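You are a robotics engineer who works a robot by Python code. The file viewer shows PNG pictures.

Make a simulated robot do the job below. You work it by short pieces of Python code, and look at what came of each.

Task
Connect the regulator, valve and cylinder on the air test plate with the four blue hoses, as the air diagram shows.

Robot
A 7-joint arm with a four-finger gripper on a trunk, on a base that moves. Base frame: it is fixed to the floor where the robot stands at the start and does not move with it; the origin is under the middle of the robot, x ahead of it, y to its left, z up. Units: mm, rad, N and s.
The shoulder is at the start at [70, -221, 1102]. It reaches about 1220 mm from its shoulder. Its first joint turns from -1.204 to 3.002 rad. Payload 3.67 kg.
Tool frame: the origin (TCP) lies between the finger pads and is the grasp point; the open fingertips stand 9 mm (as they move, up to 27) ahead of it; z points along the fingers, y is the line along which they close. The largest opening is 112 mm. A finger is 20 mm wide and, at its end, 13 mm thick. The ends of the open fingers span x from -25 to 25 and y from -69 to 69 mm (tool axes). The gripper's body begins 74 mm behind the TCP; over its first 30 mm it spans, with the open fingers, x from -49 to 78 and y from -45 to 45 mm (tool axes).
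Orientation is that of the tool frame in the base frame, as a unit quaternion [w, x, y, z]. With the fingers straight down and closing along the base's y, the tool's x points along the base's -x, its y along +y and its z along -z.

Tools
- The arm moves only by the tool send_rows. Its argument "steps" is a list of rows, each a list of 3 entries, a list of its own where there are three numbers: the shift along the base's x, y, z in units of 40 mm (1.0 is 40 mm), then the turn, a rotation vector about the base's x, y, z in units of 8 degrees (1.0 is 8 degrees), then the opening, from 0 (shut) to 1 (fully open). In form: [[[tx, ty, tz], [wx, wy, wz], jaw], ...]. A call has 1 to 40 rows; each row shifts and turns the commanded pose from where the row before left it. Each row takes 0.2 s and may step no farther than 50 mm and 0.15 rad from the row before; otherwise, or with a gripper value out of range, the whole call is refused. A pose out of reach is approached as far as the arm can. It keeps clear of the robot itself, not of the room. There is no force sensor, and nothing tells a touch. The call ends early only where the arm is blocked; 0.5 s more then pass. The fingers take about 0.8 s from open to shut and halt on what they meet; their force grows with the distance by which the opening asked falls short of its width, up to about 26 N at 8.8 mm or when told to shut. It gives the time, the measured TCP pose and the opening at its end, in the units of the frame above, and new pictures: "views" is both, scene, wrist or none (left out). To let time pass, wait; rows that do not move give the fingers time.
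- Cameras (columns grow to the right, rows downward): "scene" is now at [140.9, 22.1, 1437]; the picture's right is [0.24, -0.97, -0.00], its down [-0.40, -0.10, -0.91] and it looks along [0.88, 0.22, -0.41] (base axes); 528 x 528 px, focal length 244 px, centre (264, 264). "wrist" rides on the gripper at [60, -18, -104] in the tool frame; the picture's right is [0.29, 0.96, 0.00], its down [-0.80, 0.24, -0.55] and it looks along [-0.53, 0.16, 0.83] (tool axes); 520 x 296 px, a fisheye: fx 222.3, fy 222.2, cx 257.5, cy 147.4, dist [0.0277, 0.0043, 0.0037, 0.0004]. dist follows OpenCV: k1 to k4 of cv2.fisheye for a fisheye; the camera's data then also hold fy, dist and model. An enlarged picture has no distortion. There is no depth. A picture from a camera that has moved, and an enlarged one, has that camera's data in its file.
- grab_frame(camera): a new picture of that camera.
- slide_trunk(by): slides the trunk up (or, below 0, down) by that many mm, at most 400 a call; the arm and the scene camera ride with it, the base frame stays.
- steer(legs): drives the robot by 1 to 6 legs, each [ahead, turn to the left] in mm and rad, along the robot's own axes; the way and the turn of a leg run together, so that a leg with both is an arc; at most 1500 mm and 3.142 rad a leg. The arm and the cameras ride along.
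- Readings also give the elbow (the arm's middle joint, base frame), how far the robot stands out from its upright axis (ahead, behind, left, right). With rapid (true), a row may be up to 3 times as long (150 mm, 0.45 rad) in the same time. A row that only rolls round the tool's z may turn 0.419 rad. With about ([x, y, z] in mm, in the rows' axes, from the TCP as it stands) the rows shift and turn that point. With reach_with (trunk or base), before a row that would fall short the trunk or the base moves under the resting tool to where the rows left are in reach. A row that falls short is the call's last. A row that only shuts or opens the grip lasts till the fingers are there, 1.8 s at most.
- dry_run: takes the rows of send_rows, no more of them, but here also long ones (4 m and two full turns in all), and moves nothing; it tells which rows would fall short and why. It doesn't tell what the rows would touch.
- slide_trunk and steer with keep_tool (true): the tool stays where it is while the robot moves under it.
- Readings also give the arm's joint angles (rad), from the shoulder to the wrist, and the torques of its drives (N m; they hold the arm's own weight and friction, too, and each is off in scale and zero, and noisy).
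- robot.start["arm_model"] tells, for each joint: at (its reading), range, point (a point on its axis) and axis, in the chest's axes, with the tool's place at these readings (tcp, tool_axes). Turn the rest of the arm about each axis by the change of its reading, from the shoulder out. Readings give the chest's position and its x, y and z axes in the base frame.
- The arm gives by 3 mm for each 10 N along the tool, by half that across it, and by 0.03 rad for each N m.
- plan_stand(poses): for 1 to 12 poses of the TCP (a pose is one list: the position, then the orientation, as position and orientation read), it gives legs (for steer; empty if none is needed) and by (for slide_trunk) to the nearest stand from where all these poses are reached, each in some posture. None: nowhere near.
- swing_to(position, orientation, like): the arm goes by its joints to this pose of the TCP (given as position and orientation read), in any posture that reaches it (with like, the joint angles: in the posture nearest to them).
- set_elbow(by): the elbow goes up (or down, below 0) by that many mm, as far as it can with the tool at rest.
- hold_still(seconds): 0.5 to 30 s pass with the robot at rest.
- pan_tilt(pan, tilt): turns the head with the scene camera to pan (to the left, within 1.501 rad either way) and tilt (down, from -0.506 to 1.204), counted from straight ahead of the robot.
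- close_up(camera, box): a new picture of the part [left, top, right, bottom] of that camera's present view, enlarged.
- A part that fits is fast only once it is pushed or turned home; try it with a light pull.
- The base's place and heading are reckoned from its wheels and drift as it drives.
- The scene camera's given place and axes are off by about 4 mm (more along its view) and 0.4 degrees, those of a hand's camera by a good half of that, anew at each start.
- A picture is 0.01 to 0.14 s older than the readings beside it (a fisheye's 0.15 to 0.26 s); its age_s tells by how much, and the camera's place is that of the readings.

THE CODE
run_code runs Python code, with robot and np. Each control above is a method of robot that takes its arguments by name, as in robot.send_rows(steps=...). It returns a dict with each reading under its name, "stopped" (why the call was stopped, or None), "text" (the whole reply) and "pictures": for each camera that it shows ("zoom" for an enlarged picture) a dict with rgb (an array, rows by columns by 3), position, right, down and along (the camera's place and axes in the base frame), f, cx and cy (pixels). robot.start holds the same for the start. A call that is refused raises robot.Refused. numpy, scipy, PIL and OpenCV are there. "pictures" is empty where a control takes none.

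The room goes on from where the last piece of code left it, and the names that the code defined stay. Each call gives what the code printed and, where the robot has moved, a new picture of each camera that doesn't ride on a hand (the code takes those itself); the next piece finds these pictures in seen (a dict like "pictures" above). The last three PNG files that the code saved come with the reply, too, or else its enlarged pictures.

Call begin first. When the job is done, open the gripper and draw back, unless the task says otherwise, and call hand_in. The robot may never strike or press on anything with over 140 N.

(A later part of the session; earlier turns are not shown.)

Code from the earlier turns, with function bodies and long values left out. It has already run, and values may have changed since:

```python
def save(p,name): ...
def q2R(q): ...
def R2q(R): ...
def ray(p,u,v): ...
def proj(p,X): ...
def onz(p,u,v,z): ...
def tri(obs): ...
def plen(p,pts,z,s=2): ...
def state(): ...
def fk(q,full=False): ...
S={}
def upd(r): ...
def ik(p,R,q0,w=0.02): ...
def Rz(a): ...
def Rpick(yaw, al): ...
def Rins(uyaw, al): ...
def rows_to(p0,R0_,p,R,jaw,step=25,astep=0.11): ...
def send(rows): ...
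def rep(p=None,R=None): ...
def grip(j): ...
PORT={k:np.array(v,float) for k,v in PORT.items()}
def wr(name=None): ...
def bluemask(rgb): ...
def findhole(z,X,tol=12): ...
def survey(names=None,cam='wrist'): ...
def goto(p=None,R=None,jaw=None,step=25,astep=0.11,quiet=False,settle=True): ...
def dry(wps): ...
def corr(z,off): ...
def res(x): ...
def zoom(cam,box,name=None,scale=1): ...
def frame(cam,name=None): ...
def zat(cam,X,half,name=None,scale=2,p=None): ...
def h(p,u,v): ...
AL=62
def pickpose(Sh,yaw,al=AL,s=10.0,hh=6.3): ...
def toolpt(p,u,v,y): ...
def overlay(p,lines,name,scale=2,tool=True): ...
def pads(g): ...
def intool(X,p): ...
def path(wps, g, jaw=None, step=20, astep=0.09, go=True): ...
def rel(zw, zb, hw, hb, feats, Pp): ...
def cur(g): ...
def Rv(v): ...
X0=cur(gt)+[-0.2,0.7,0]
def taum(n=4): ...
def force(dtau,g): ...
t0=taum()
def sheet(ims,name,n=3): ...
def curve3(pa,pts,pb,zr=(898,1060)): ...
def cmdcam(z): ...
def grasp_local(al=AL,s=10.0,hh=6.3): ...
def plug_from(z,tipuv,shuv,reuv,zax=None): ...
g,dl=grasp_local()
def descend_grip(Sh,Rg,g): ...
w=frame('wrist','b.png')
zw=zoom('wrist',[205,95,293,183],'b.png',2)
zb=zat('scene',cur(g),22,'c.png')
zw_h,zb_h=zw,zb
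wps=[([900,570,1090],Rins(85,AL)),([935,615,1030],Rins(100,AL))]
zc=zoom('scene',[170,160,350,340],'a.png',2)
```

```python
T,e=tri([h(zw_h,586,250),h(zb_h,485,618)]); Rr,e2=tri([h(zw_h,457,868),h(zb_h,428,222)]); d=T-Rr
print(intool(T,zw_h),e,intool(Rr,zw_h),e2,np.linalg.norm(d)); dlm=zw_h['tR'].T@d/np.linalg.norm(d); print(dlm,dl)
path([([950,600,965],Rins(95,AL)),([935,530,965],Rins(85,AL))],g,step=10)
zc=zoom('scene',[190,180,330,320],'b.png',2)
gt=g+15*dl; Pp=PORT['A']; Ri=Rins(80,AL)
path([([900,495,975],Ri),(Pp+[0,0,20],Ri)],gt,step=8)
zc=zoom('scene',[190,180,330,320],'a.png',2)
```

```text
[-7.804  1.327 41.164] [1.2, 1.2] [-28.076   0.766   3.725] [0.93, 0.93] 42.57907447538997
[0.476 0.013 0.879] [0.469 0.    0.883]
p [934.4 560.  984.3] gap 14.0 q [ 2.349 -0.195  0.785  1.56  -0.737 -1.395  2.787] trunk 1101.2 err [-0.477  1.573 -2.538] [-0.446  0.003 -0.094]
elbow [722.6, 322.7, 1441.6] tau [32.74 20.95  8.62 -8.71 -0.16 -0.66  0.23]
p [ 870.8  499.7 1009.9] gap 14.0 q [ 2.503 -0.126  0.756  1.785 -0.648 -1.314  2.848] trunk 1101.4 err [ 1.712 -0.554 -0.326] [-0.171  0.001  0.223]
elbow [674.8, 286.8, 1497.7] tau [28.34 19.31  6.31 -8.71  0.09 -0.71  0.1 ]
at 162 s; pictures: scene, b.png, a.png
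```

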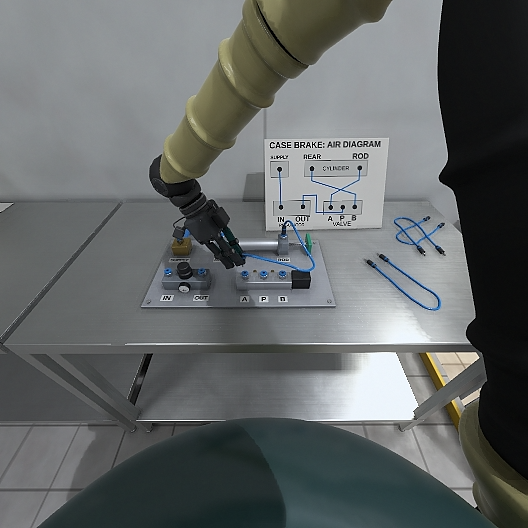

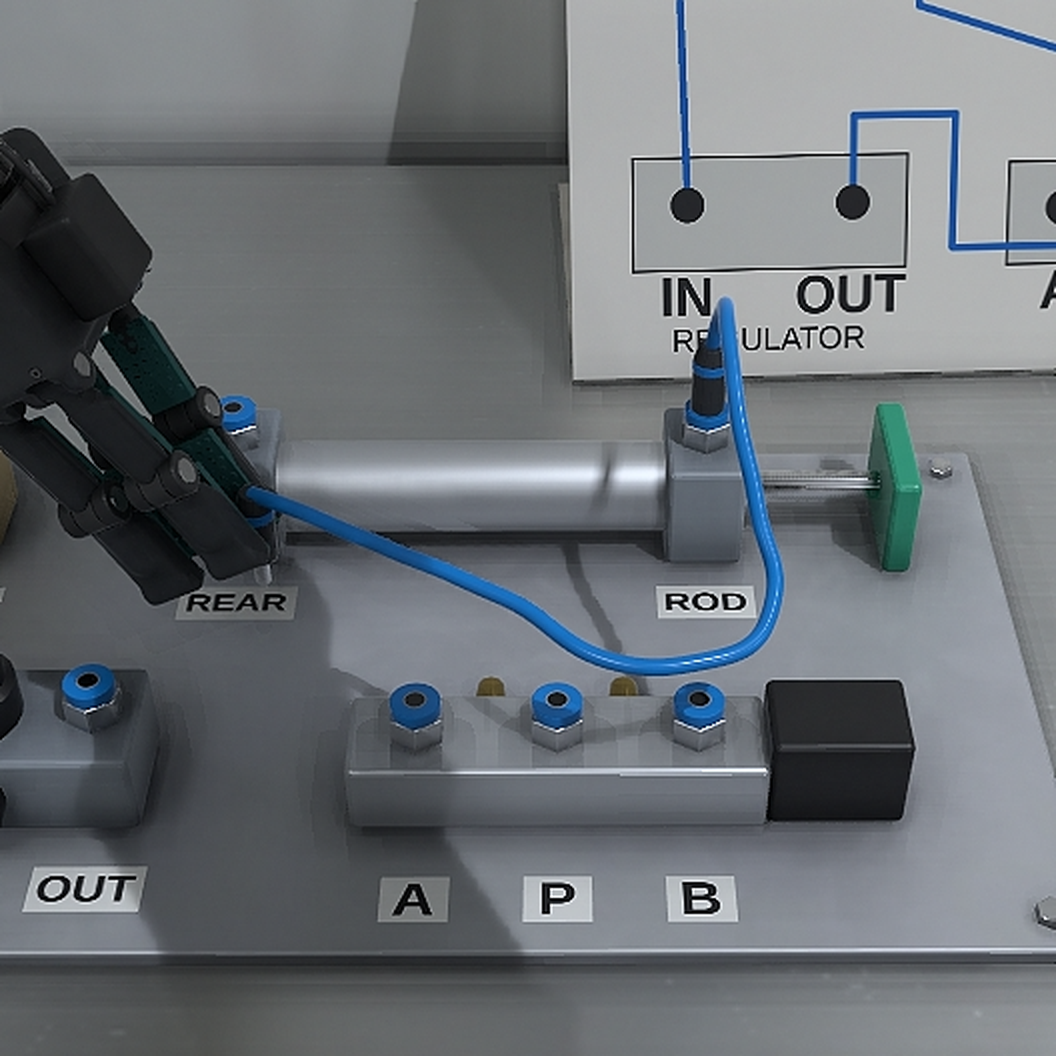

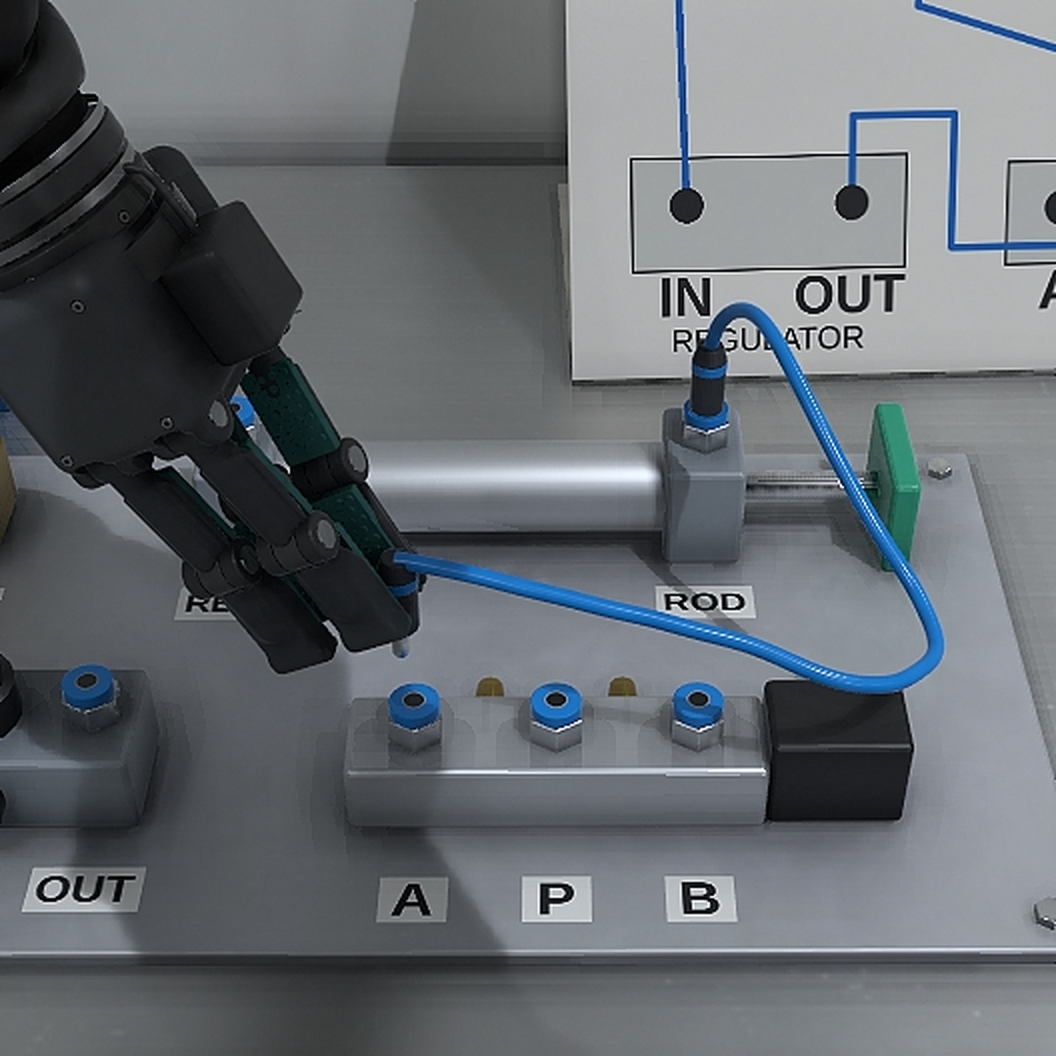

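```python
path([([800,470,975],Ri),([790,460,925],Ri)],gt,step=10)
zc=zoom('scene',[200,190,340,330],'b.png',2)
path([([825,470,930],Ri),([835,472,962],Ri),(Pp+[0,0,10],Ri)],gt,step=6)
zc=zoom('scene',[200,190,340,330],'a.png',2)
w=frame('wrist','c.png')
```

```text
p [793.4 487.7 963.5] gap 14.0 q [ 2.571 -0.185  0.74   1.972 -0.581 -1.143  2.911] trunk 1100.8 err [ 1.045 -0.63   1.662] [-0.24   0.343 -0.115]
elbow [643.2, 320.4, 1513.4] tau [24.72 21.48  5.58 -7.25 -0.02 -0.73  0.16]
p [869.6 501.1 999. ] gap 14.0 q [ 2.529 -0.173  0.707  1.785 -0.588 -1.272  2.806] trunk 1101.6 err [ 0.512  0.846 -1.226] [-0.24   0.343 -0.115]
elbow [661.2, 310.9, 1499.3] tau [27.72 20.51  5.75 -8.48 -0.06 -0.72  0.25]
at 169 s; pictures: scene, b.png, a.png, c.png
```

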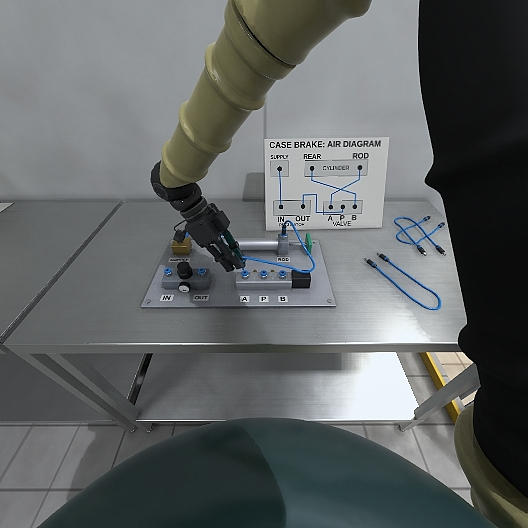

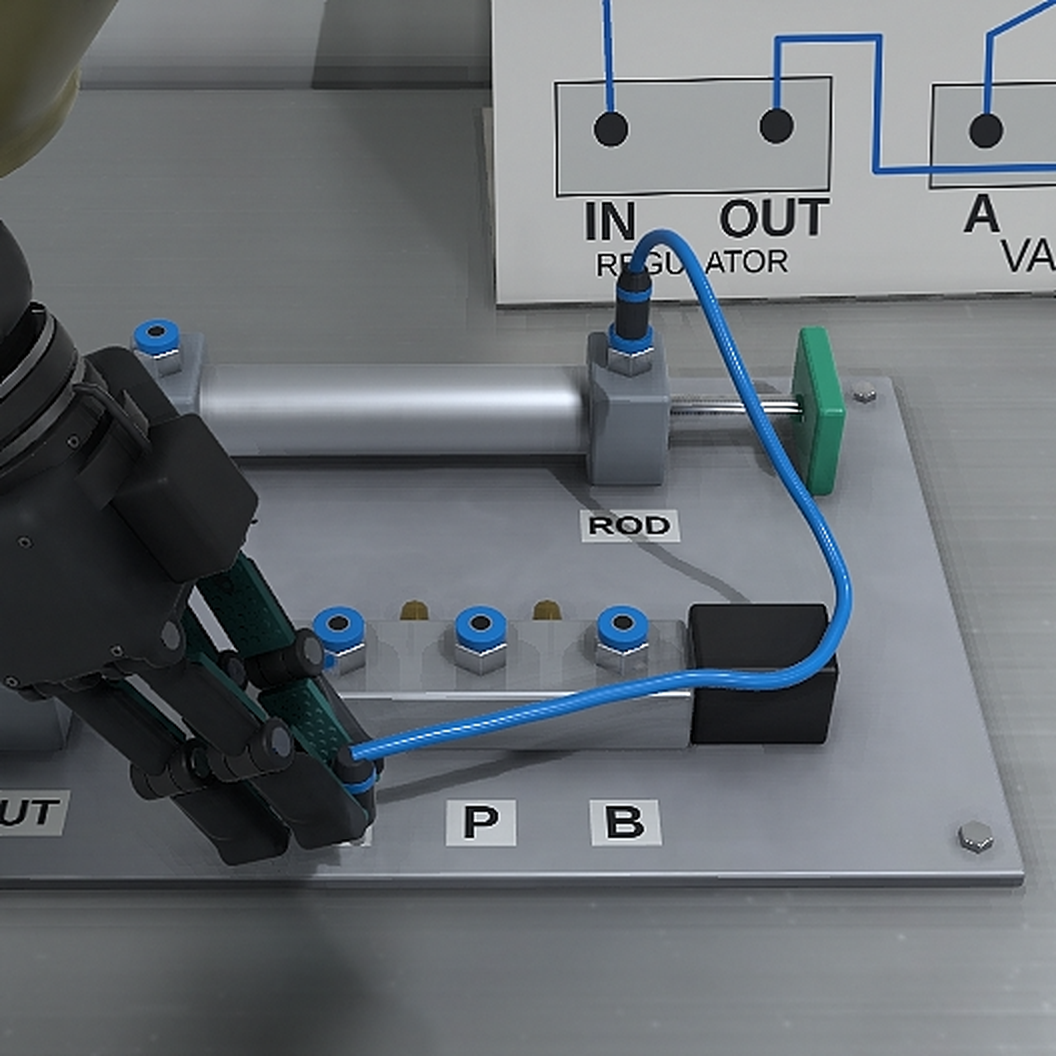

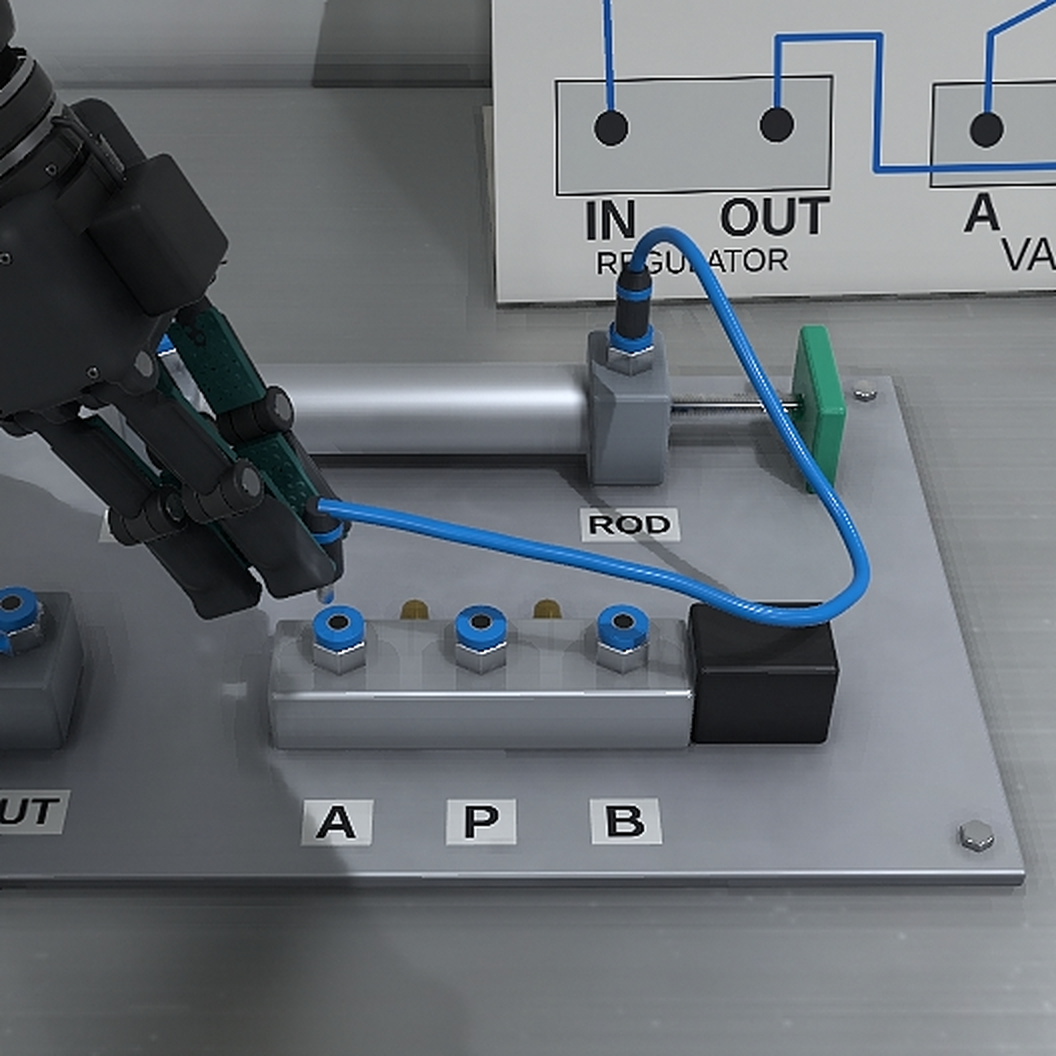

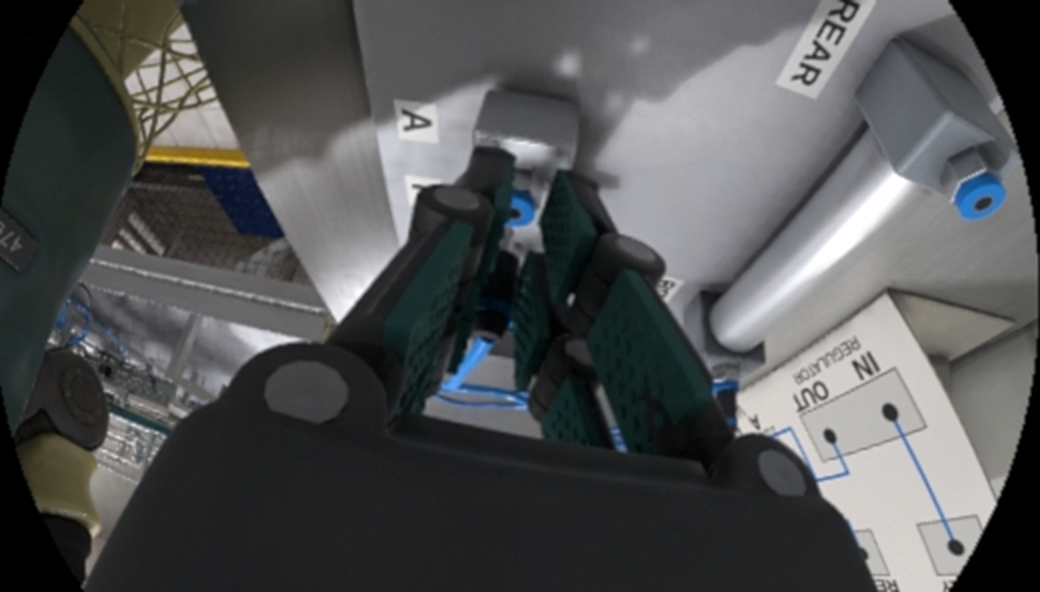

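```python
def look(Pp,half=22):
    global zw,zb
    zw=zoom('wrist',[205,80,293,168],'b.png',2); zb=zat('scene',Pp+[0,0,10],half,'c.png')
ww=zoom('wrist',[200,130,310,240])
_=curve3(zc,[(400,524),(480,541),(560,558),(620,571),(700,592),(790,617),(860,590)],ww,zr=(930,1100))
look(Pp)
```

```text
(400, 524) [[889.6, 450.2, 979.5], [877.4, 449.5, 990.3], [876.1, 449.4, 991.5], [874.6, 449.3, 992.8], [864.4, 448.7, 1001.8]]
(480, 541) [[866.8, 422.0, 992.0], [857.1, 422.0, 1000.9]]
(560, 558) [[879.5, 394.1, 972.5], [863.4, 395.0, 987.4], [852.2, 395.6, 997.7]]
(620, 571) [[881.8, 372.5, 964.2], [879.1, 372.8, 966.7], [850.6, 375.7, 993.3]]
(700, 592) [[883.4, 343.2, 952.3], [879.8, 343.7, 955.8], [842.5, 349.8, 991.5]]
(790, 617) [[880.5, 310.1, 942.7], [839.1, 319.7, 983.3]]
(860, 590) [[885.7, 285.2, 951.2], [860.6, 292.3, 975.1], [846.2, 296.4, 988.9]]
at 169 s; pictures: b.png, c.png
```

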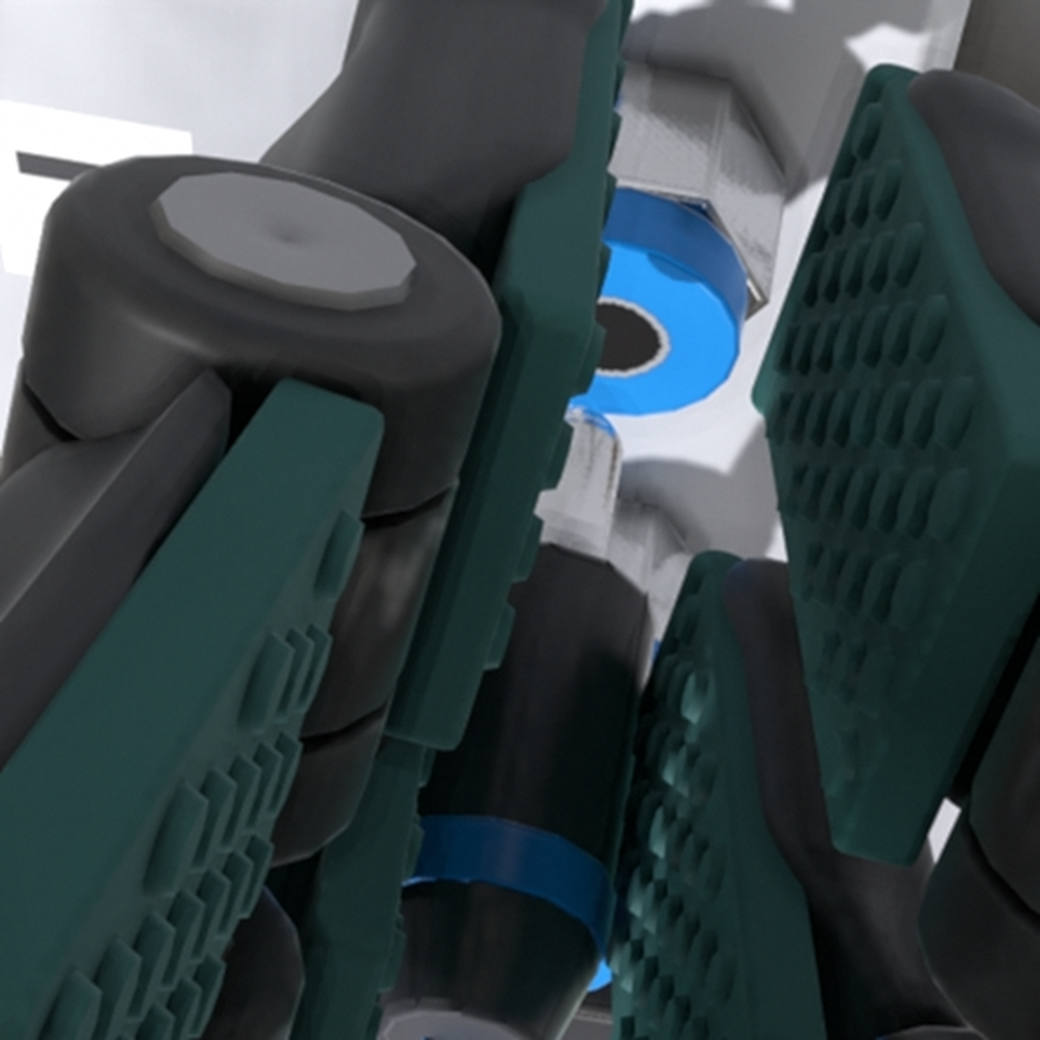

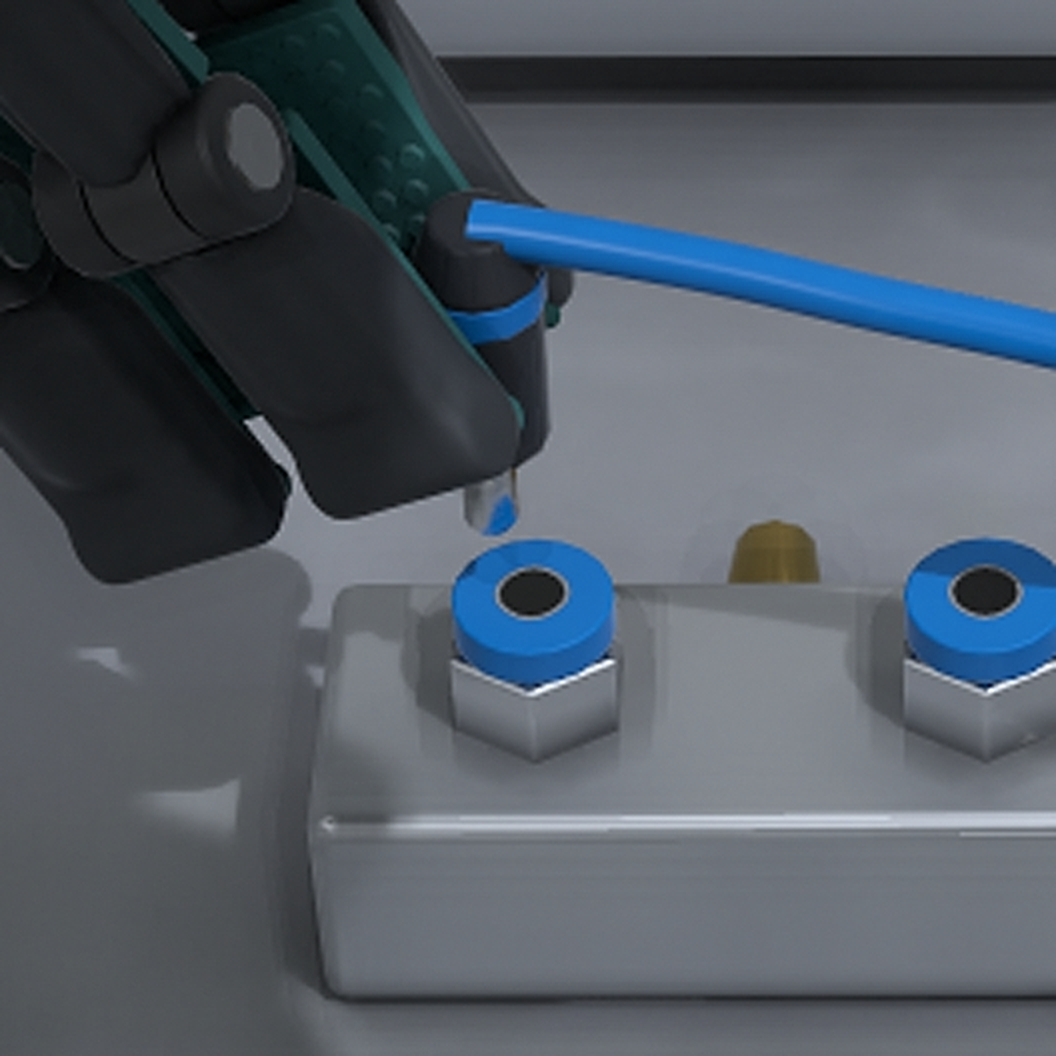

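```python
o_,cams=rel(zw,zb,(617,337),(533,593),[((585,432),(492,515))],Pp)
path([(cur(gt)+[-o_[0][0],-o_[0][1],-(o_[0][2]-6)],Ri)],gt,step=2)
look(Pp)
```

```text
cam shift [-1.589  2.872 -3.449]
cam shift [-0.046  0.108 -0.034]
feature - hole [-0.375  4.068 11.727] [0.5, 0.5]
p [869.9 497.3 994. ] gap 14.0 q [ 2.522 -0.169  0.703  1.792 -0.597 -1.264  2.81 ] trunk 1101.6 err [ 0.436  1.114 -0.499] [-0.24   0.343 -0.115]
elbow [664.1, 307.2, 1498.4] tau [27.76 20.61  5.11 -8.69 -0.34 -0.63  0.12]
at 171 s; pictures: scene, b.png, c.png
```

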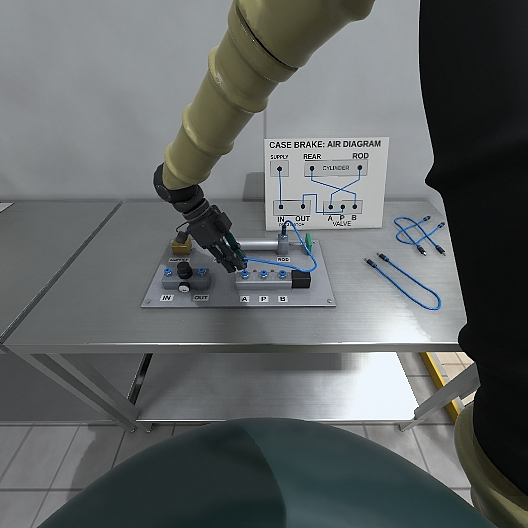

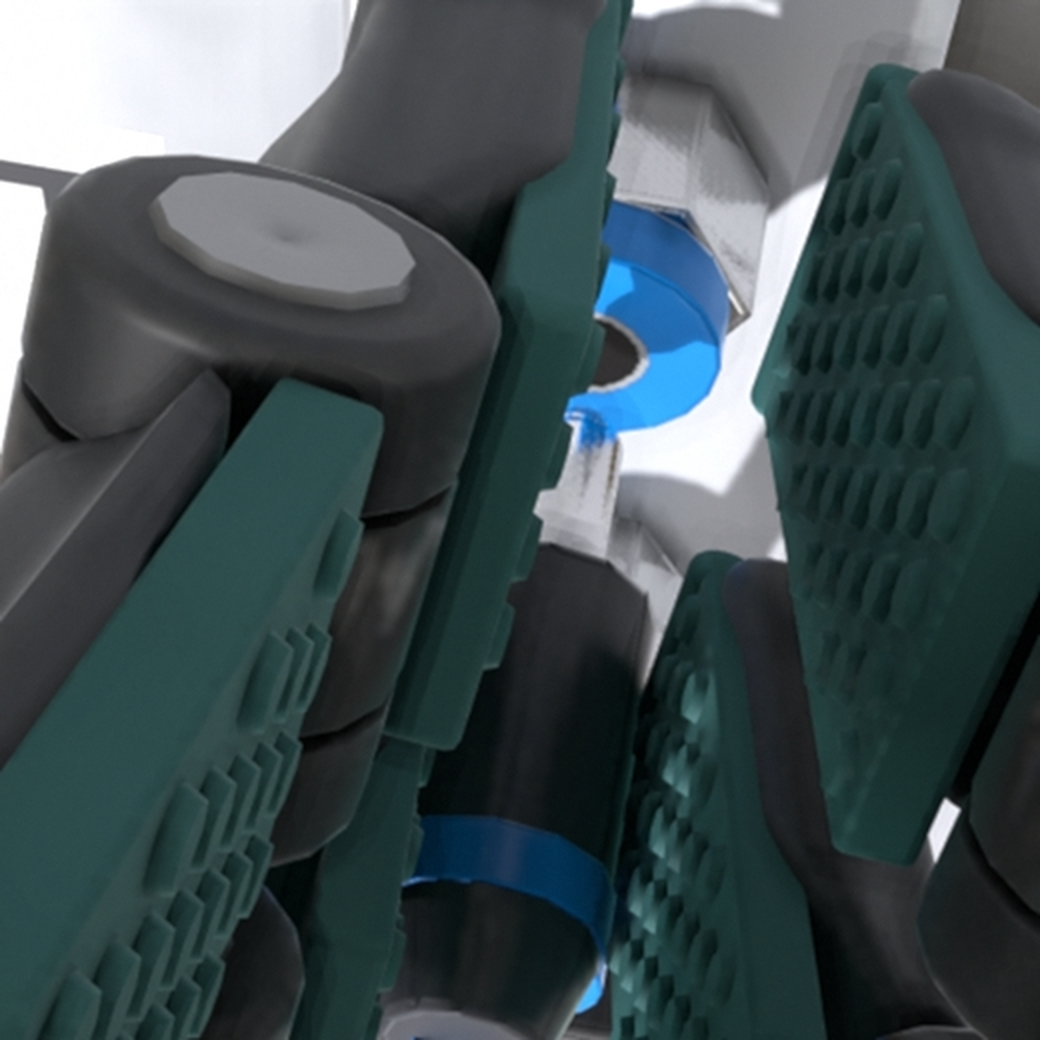

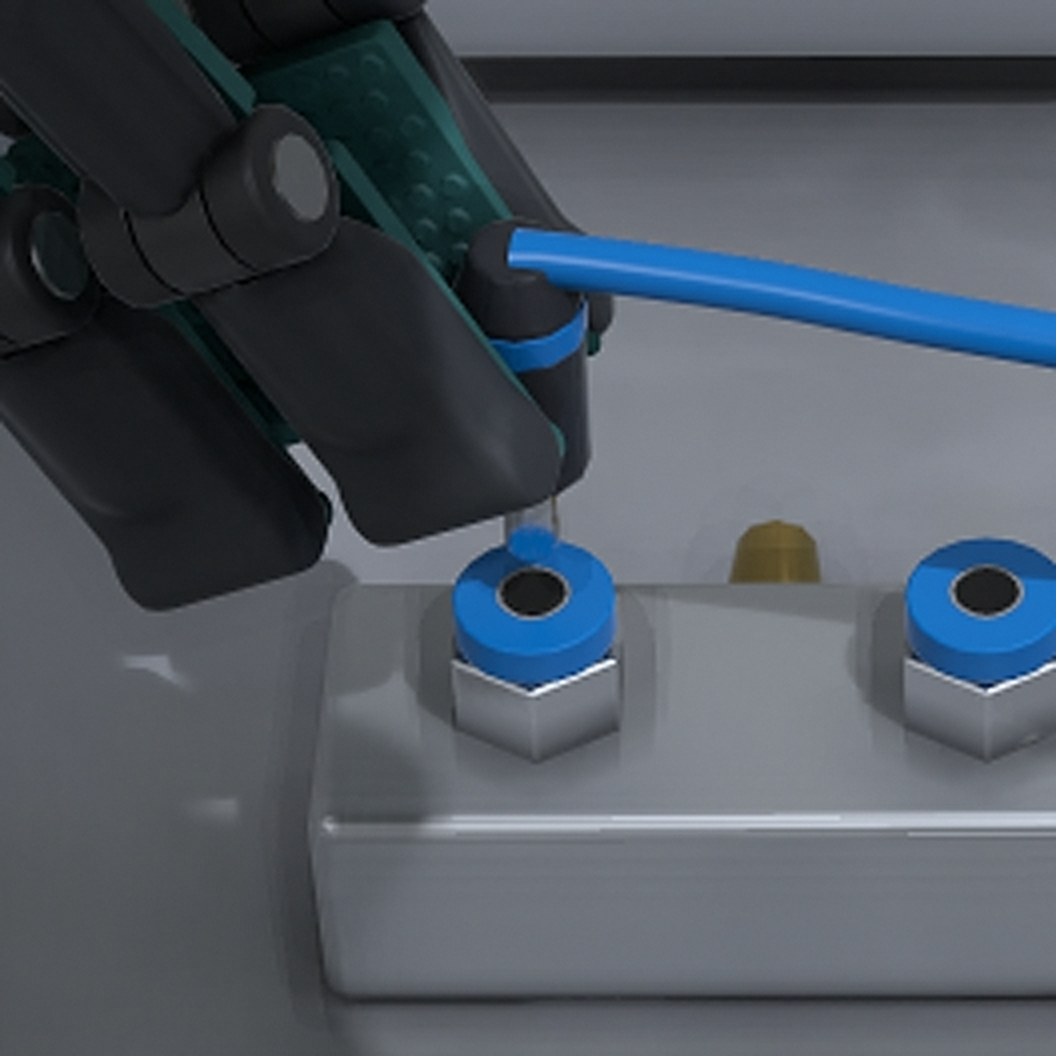

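```python
o_,cams=rel(zw,zb,(597,352),(533,593),[((585,432),(532,542))],Pp)
def enter(off):
    global X0,t0
    X0=cur(gt)+[-off[0],-off[1],-(off[2]-5.8)]   # feature 5.8 mm above the hole
    path([(X0,Ri)],gt,step=2); path([(X0+[0,0,-2],Ri)],gt,step=1); t0=taum(3)
    for dz in (-6,-9,-12):
        path([(X0+[0,0,dz],Ri)],gt,step=1.5); F=force(taum(2)-t0,gt); print(dz,'F',F)
        if F[2]>4: print('early force'); return False
    return True
enter(o_[0]); look(Pp)
```

```text
cam shift [-0.466  2.202 -2.713]
cam shift [ 0.011 -0.086  0.001]
feature - hole [ 0.51  -0.027  6.851] [0.42, 0.42]
p [869.1 496.2 993.7] gap 14.0 q [ 2.522 -0.169  0.703  1.796 -0.597 -1.26   2.81 ] trunk 1101.6 err [ 0.146 -0.013  0.252] [-0.24   0.343 -0.115]
elbow [662.6, 305.7, 1500.6] tau [27.1  19.24  5.69 -7.54 -0.07 -0.64  0.28]
p [869.  496.9 990. ] gap 14.0 q [ 2.52  -0.171  0.702  1.796 -0.597 -1.257  2.812] trunk 1101.6 err [ 0.046  0.687 -1.448] [-0.24   0.343 -0.115]
elbow [666.4, 309.3, 1496.2] tau [28.8  21.16  5.54 -7.3  -0.03 -0.61  0.21]
p [869.  495.8 986.3] gap 14.0 q [ 2.515 -0.175  0.698  1.796 -0.597 -1.251  2.812] trunk 1101.6 err [ 0.046 -0.413 -1.148] [-0.158  0.375 -0.293]
elbow [666.1, 310.1, 1495.9] tau [26.63 20.13  4.41 -7.67 -0.26 -0.64  0.18]
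-6 F [-0.607  0.526  1.244]
p [869.2 497.3 984.7] gap 14.0 q [ 2.513 -0.182  0.696  1.798 -0.599 -1.246  2.813] trunk 1101.5 err [0.246 1.087 0.252] [-0.42   0.082  0.124]
elbow [667.0, 312.3, 1496.3] tau [26.96 20.28  3.45 -9.23 -0.94 -0.08  0.14]
-9 F [-4.108  0.832  2.594]
p [869.3 496.8 982.2] gap 14.0 q [ 2.505 -0.175  0.7    1.798 -0.607 -1.248  2.822] trunk 1101.4 err [0.346 0.587 0.752] [-0.41   0.2   -0.072]
elbow [670.2, 313.4, 1491.6] tau [26.78 19.86  2.95 -8.06 -0.74 -0.41  0.12]
-12 F [-2.729  3.06   3.912]
at 178 s; pictures: scene, b.png, c.png
```

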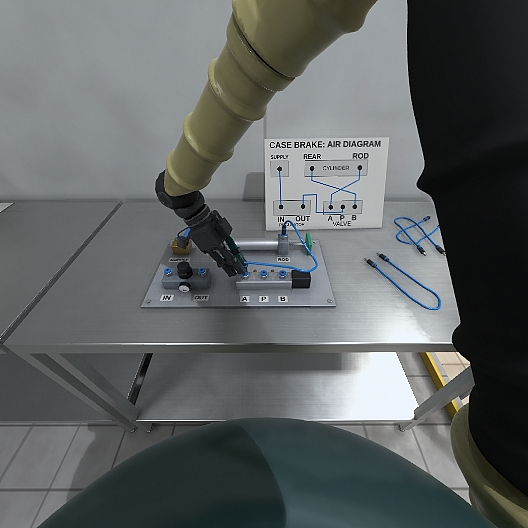

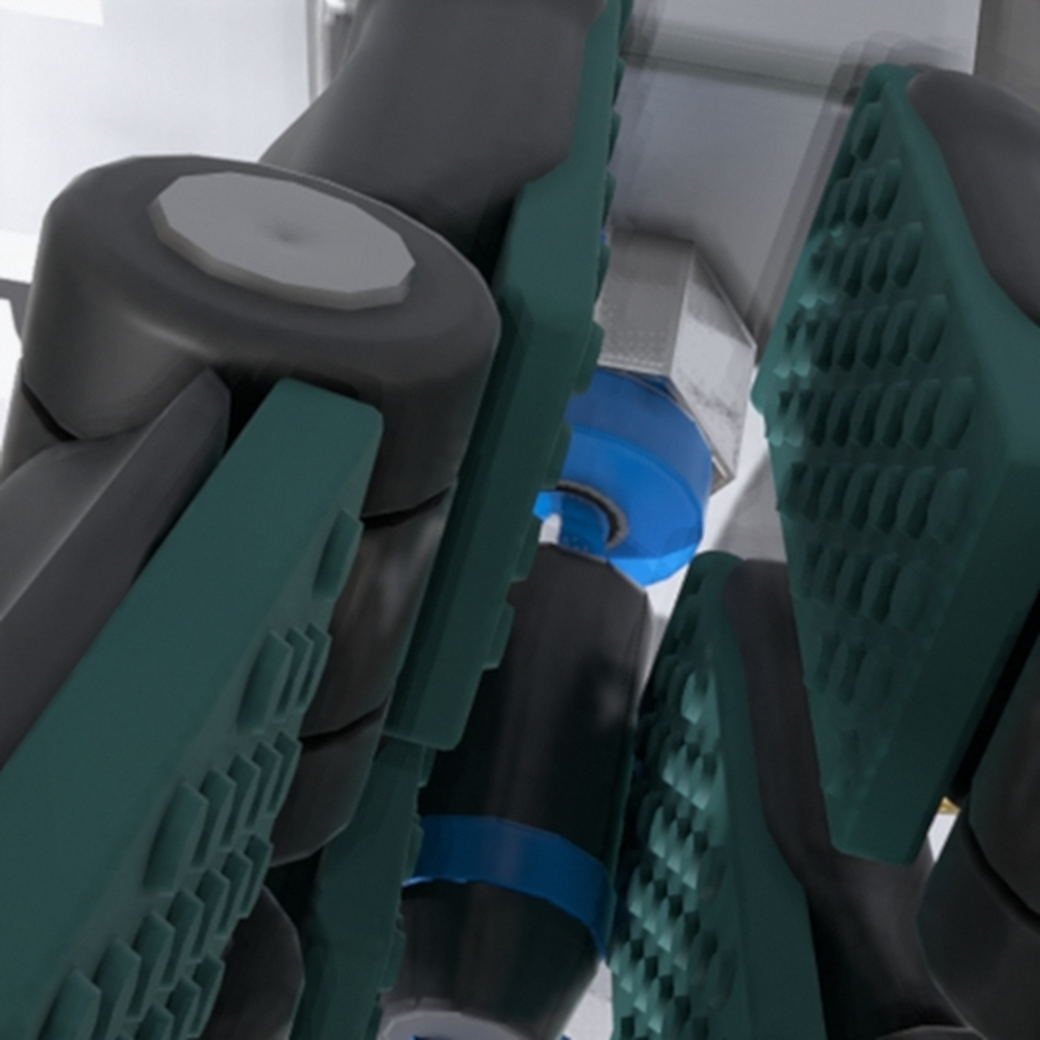

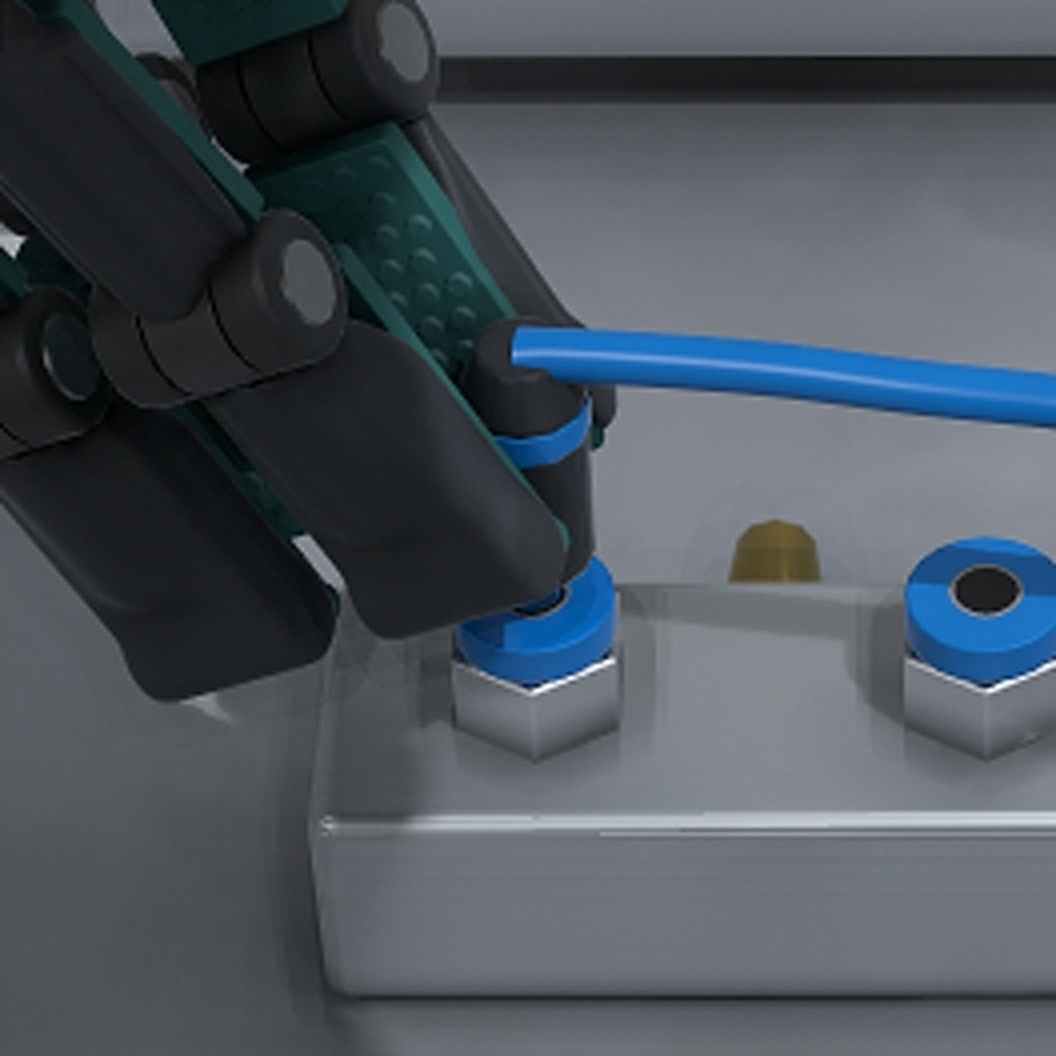

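```python
import io,contextlib
def qpath(*a,**k):
    with contextlib.redirect_stdout(io.StringIO()) as f: ok=path(*a,**k)
    if not ok: print(f.getvalue())
    return ok
def home(steps=(-16,-20,-23,-26),pull=(-19.5,-15.5)):
    ims=[]
    for dz in tuple(steps)+tuple(pull):
        qpath([(X0+[0,0,dz],Ri)],gt,step=1.5); F=force(taum(3)-t0,gt); print(dz,'F',F,'z',S['p'][2],'gap',S['gap'])
        ims.append(zoom('wrist',[225,105,275,165])['rgb'])
        if F[2]>18: print('high force'); break
    qpath([(X0+[0,0,-20],Ri)],gt,step=1.5)
    sheet(ims,'a.png')
X0=X0+[-0.5,0.4,0]
home()
```

```text
-16 F [-0.328  2.128  8.441] z 979.3 gap 14.0
-20 F [0.118 1.823 8.655] z 975.7 gap 14.0
-23 F [ 0.455 -1.057 10.3  ] z 975.5 gap 14.0
-26 F [ 0.839 -1.886 14.869] z 975.4 gap 14.0
-19.5 F [-0.052  2.922  4.009] z 975.8 gap 14.0
-15.5 F [-0.15   3.698 -1.47 ] z 975.0 gap 14.0
at 191 s; pictures: scene, a.png
```

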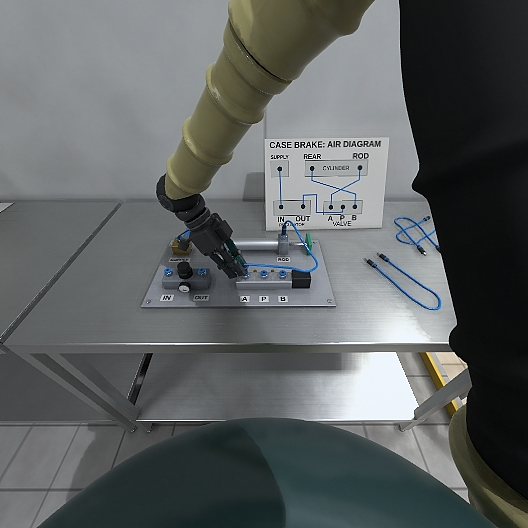

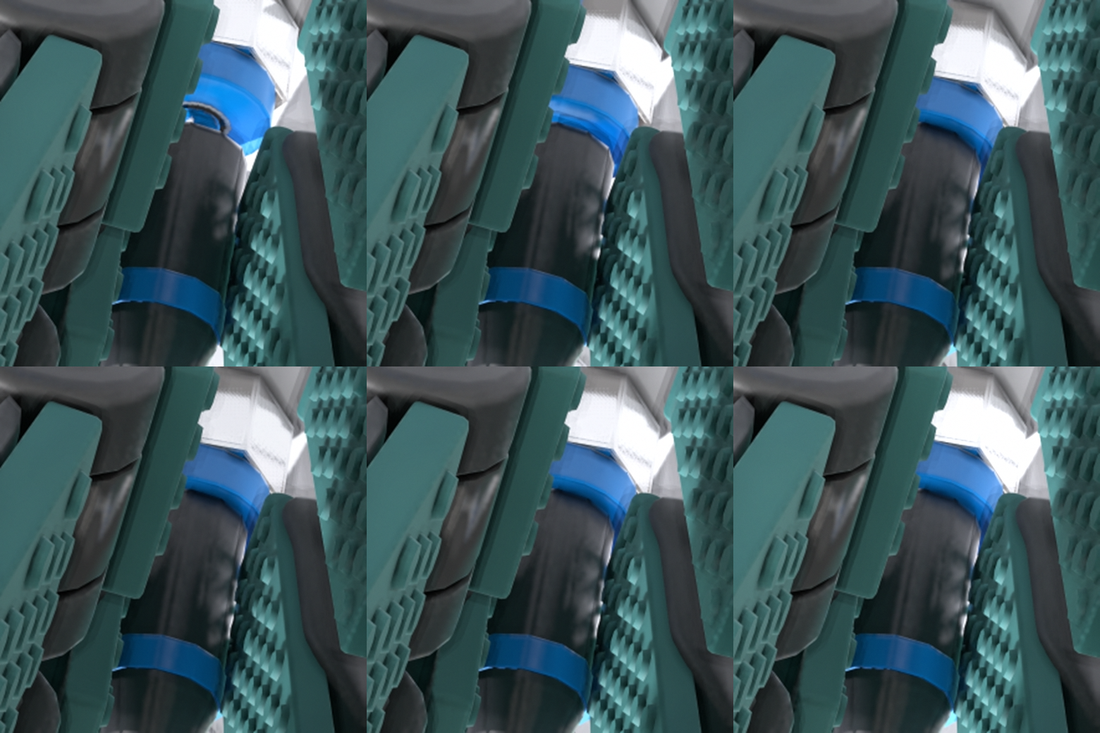

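```python
qpath([(X0+[0,0,-12],Ri)],gt,step=1.5); F=force(taum(3)-t0,gt); print(F,S['p'])
im=zoom('wrist',[225,105,275,165],'b.png')
held=F[2]<-3.5
qpath([(X0+[0,0,-18],Ri)],gt,step=1.5)
def release():
    grip(0.24)
    goto(S['pc']-S['Rc'][:,2]*25+S['Rc'][:,0]*8,step=8,quiet=True); goto(S['pc']-S['Rc'][:,2]*30+[0,0,60],step=15)
if held:
    release()
    zc=zoom('scene',[200,190,340,330],'a.png',2); w=frame('wrist','c.png')
```

```text
[-1.895  0.04  -7.046] [868.4 496.3 977. ]
gap 26.9
p [ 876.1  527.4 1079.3] gap 26.9 q [ 2.583 -0.164  0.761  1.686 -0.543 -1.417  2.759] trunk 1102.2 err [ 1.936 -1.598 -0.954] [-0.253  0.186 -0.076]
at 199 s; pictures: scene, b.png, a.png, c.png
```

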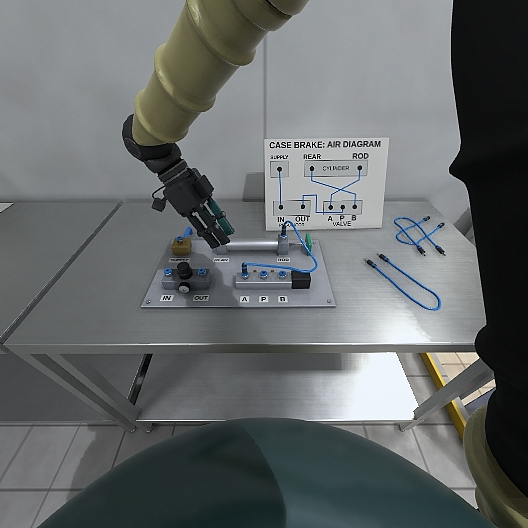

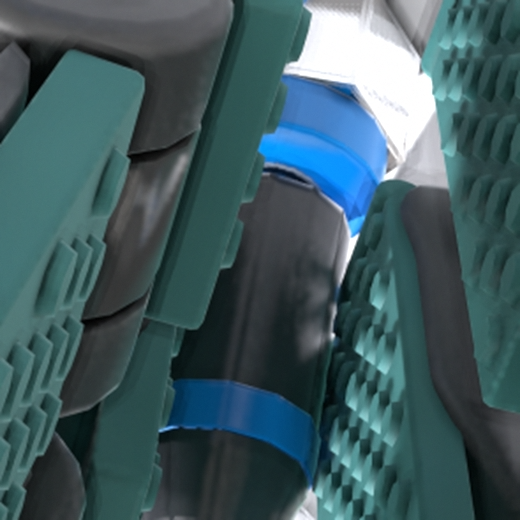

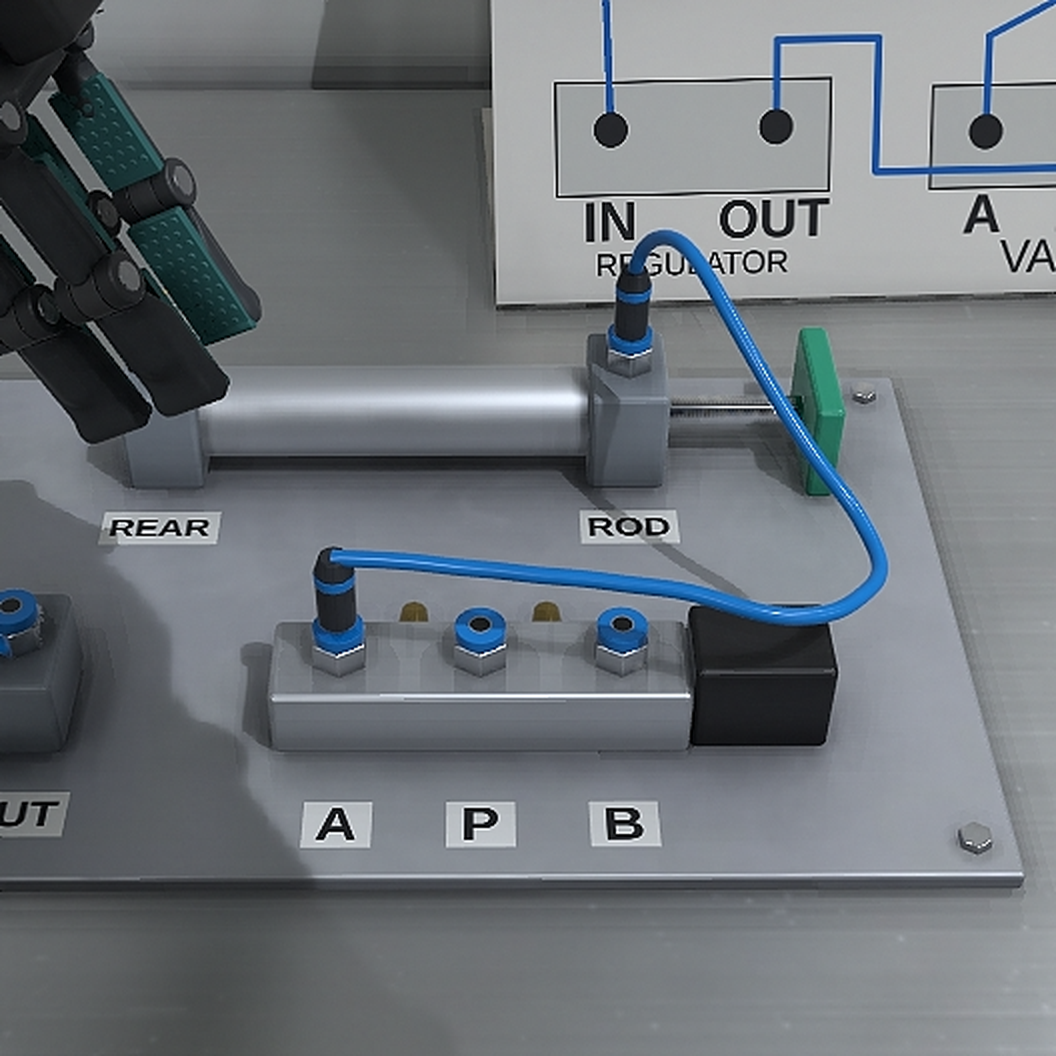

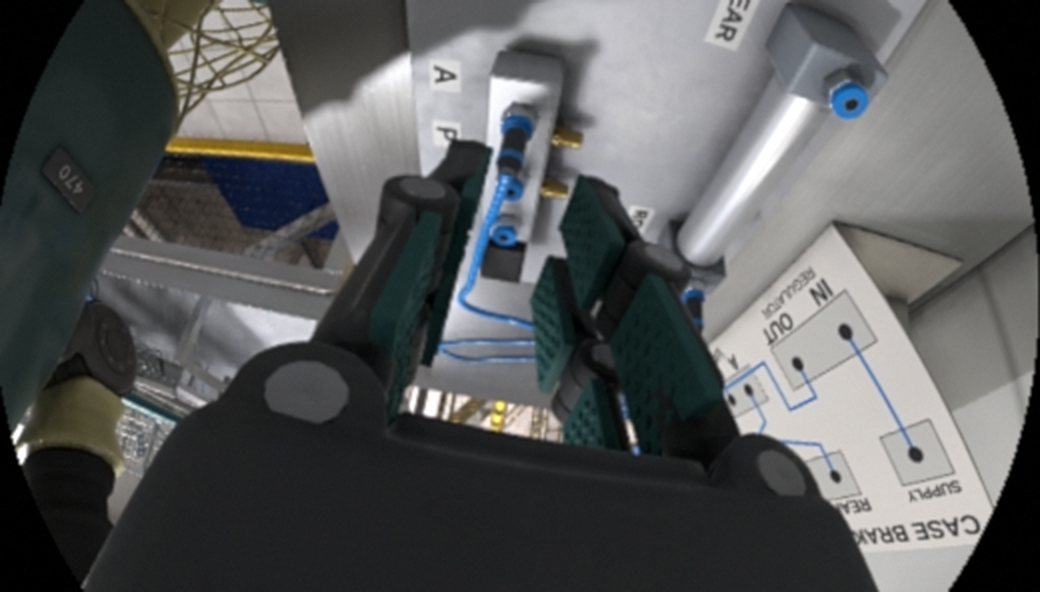

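```python
w=frame('wrist')
i1=zat('wrist',PORT['A']+[0,0,8],22,p=w); i2=zat('scene',PORT['A']+[0,0,8],12); i3=zat('scene',PORT['ROD']+[0,0,8],12)
sheet([i1['rgb'],i2['rgb'],i3['rgb']],'a.png',2)
```

```text
at 199 s; pictures: a.png
```

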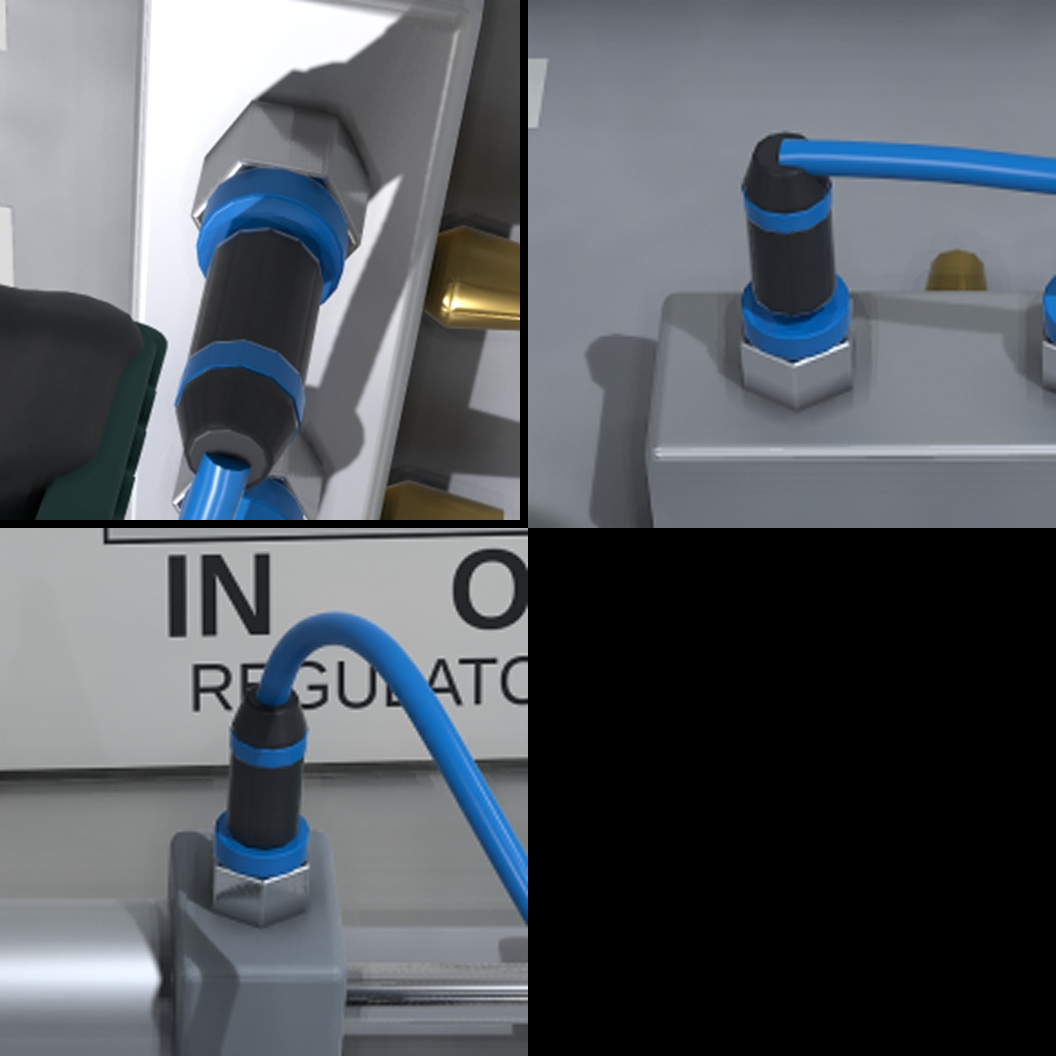

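```python
Xg=X0+[0,0,-15.5]
qpath([(Xg-Ri[:,2]*25+Ri[:,0]*8,Ri)],gt,step=12); qpath([(Xg,Ri)],gt,step=5); t0=taum(3)
i0=zoom('wrist',[225,105,275,165])['rgb']
grip(0); ims=[i0,zoom('wrist',[225,105,275,165])['rgb']]
for dz in (-20,-24,-28,-30):
    qpath([(X0+[0,0,dz],Ri)],gt,step=1.5); F=force(taum(3)-t0,gt); print(dz,'F',F,'z',S['p'][2],'gap',S['gap'])
    ims.append(zoom('wrist',[225,105,275,165])['rgb'])
sheet(ims,'a.png')
```

```text
gap 13.9
-20 F [-0.625  1.709  8.103] z 975.2 gap 13.9
-24 F [-2.735 -0.378  9.152] z 972.8 gap 13.9
-28 F [-0.416 -0.46  16.672] z 972.6 gap 13.9
-30 F [ 0.908 -1.735 22.775] z 972.4 gap 13.9
at 213 s; pictures: scene, a.png
```

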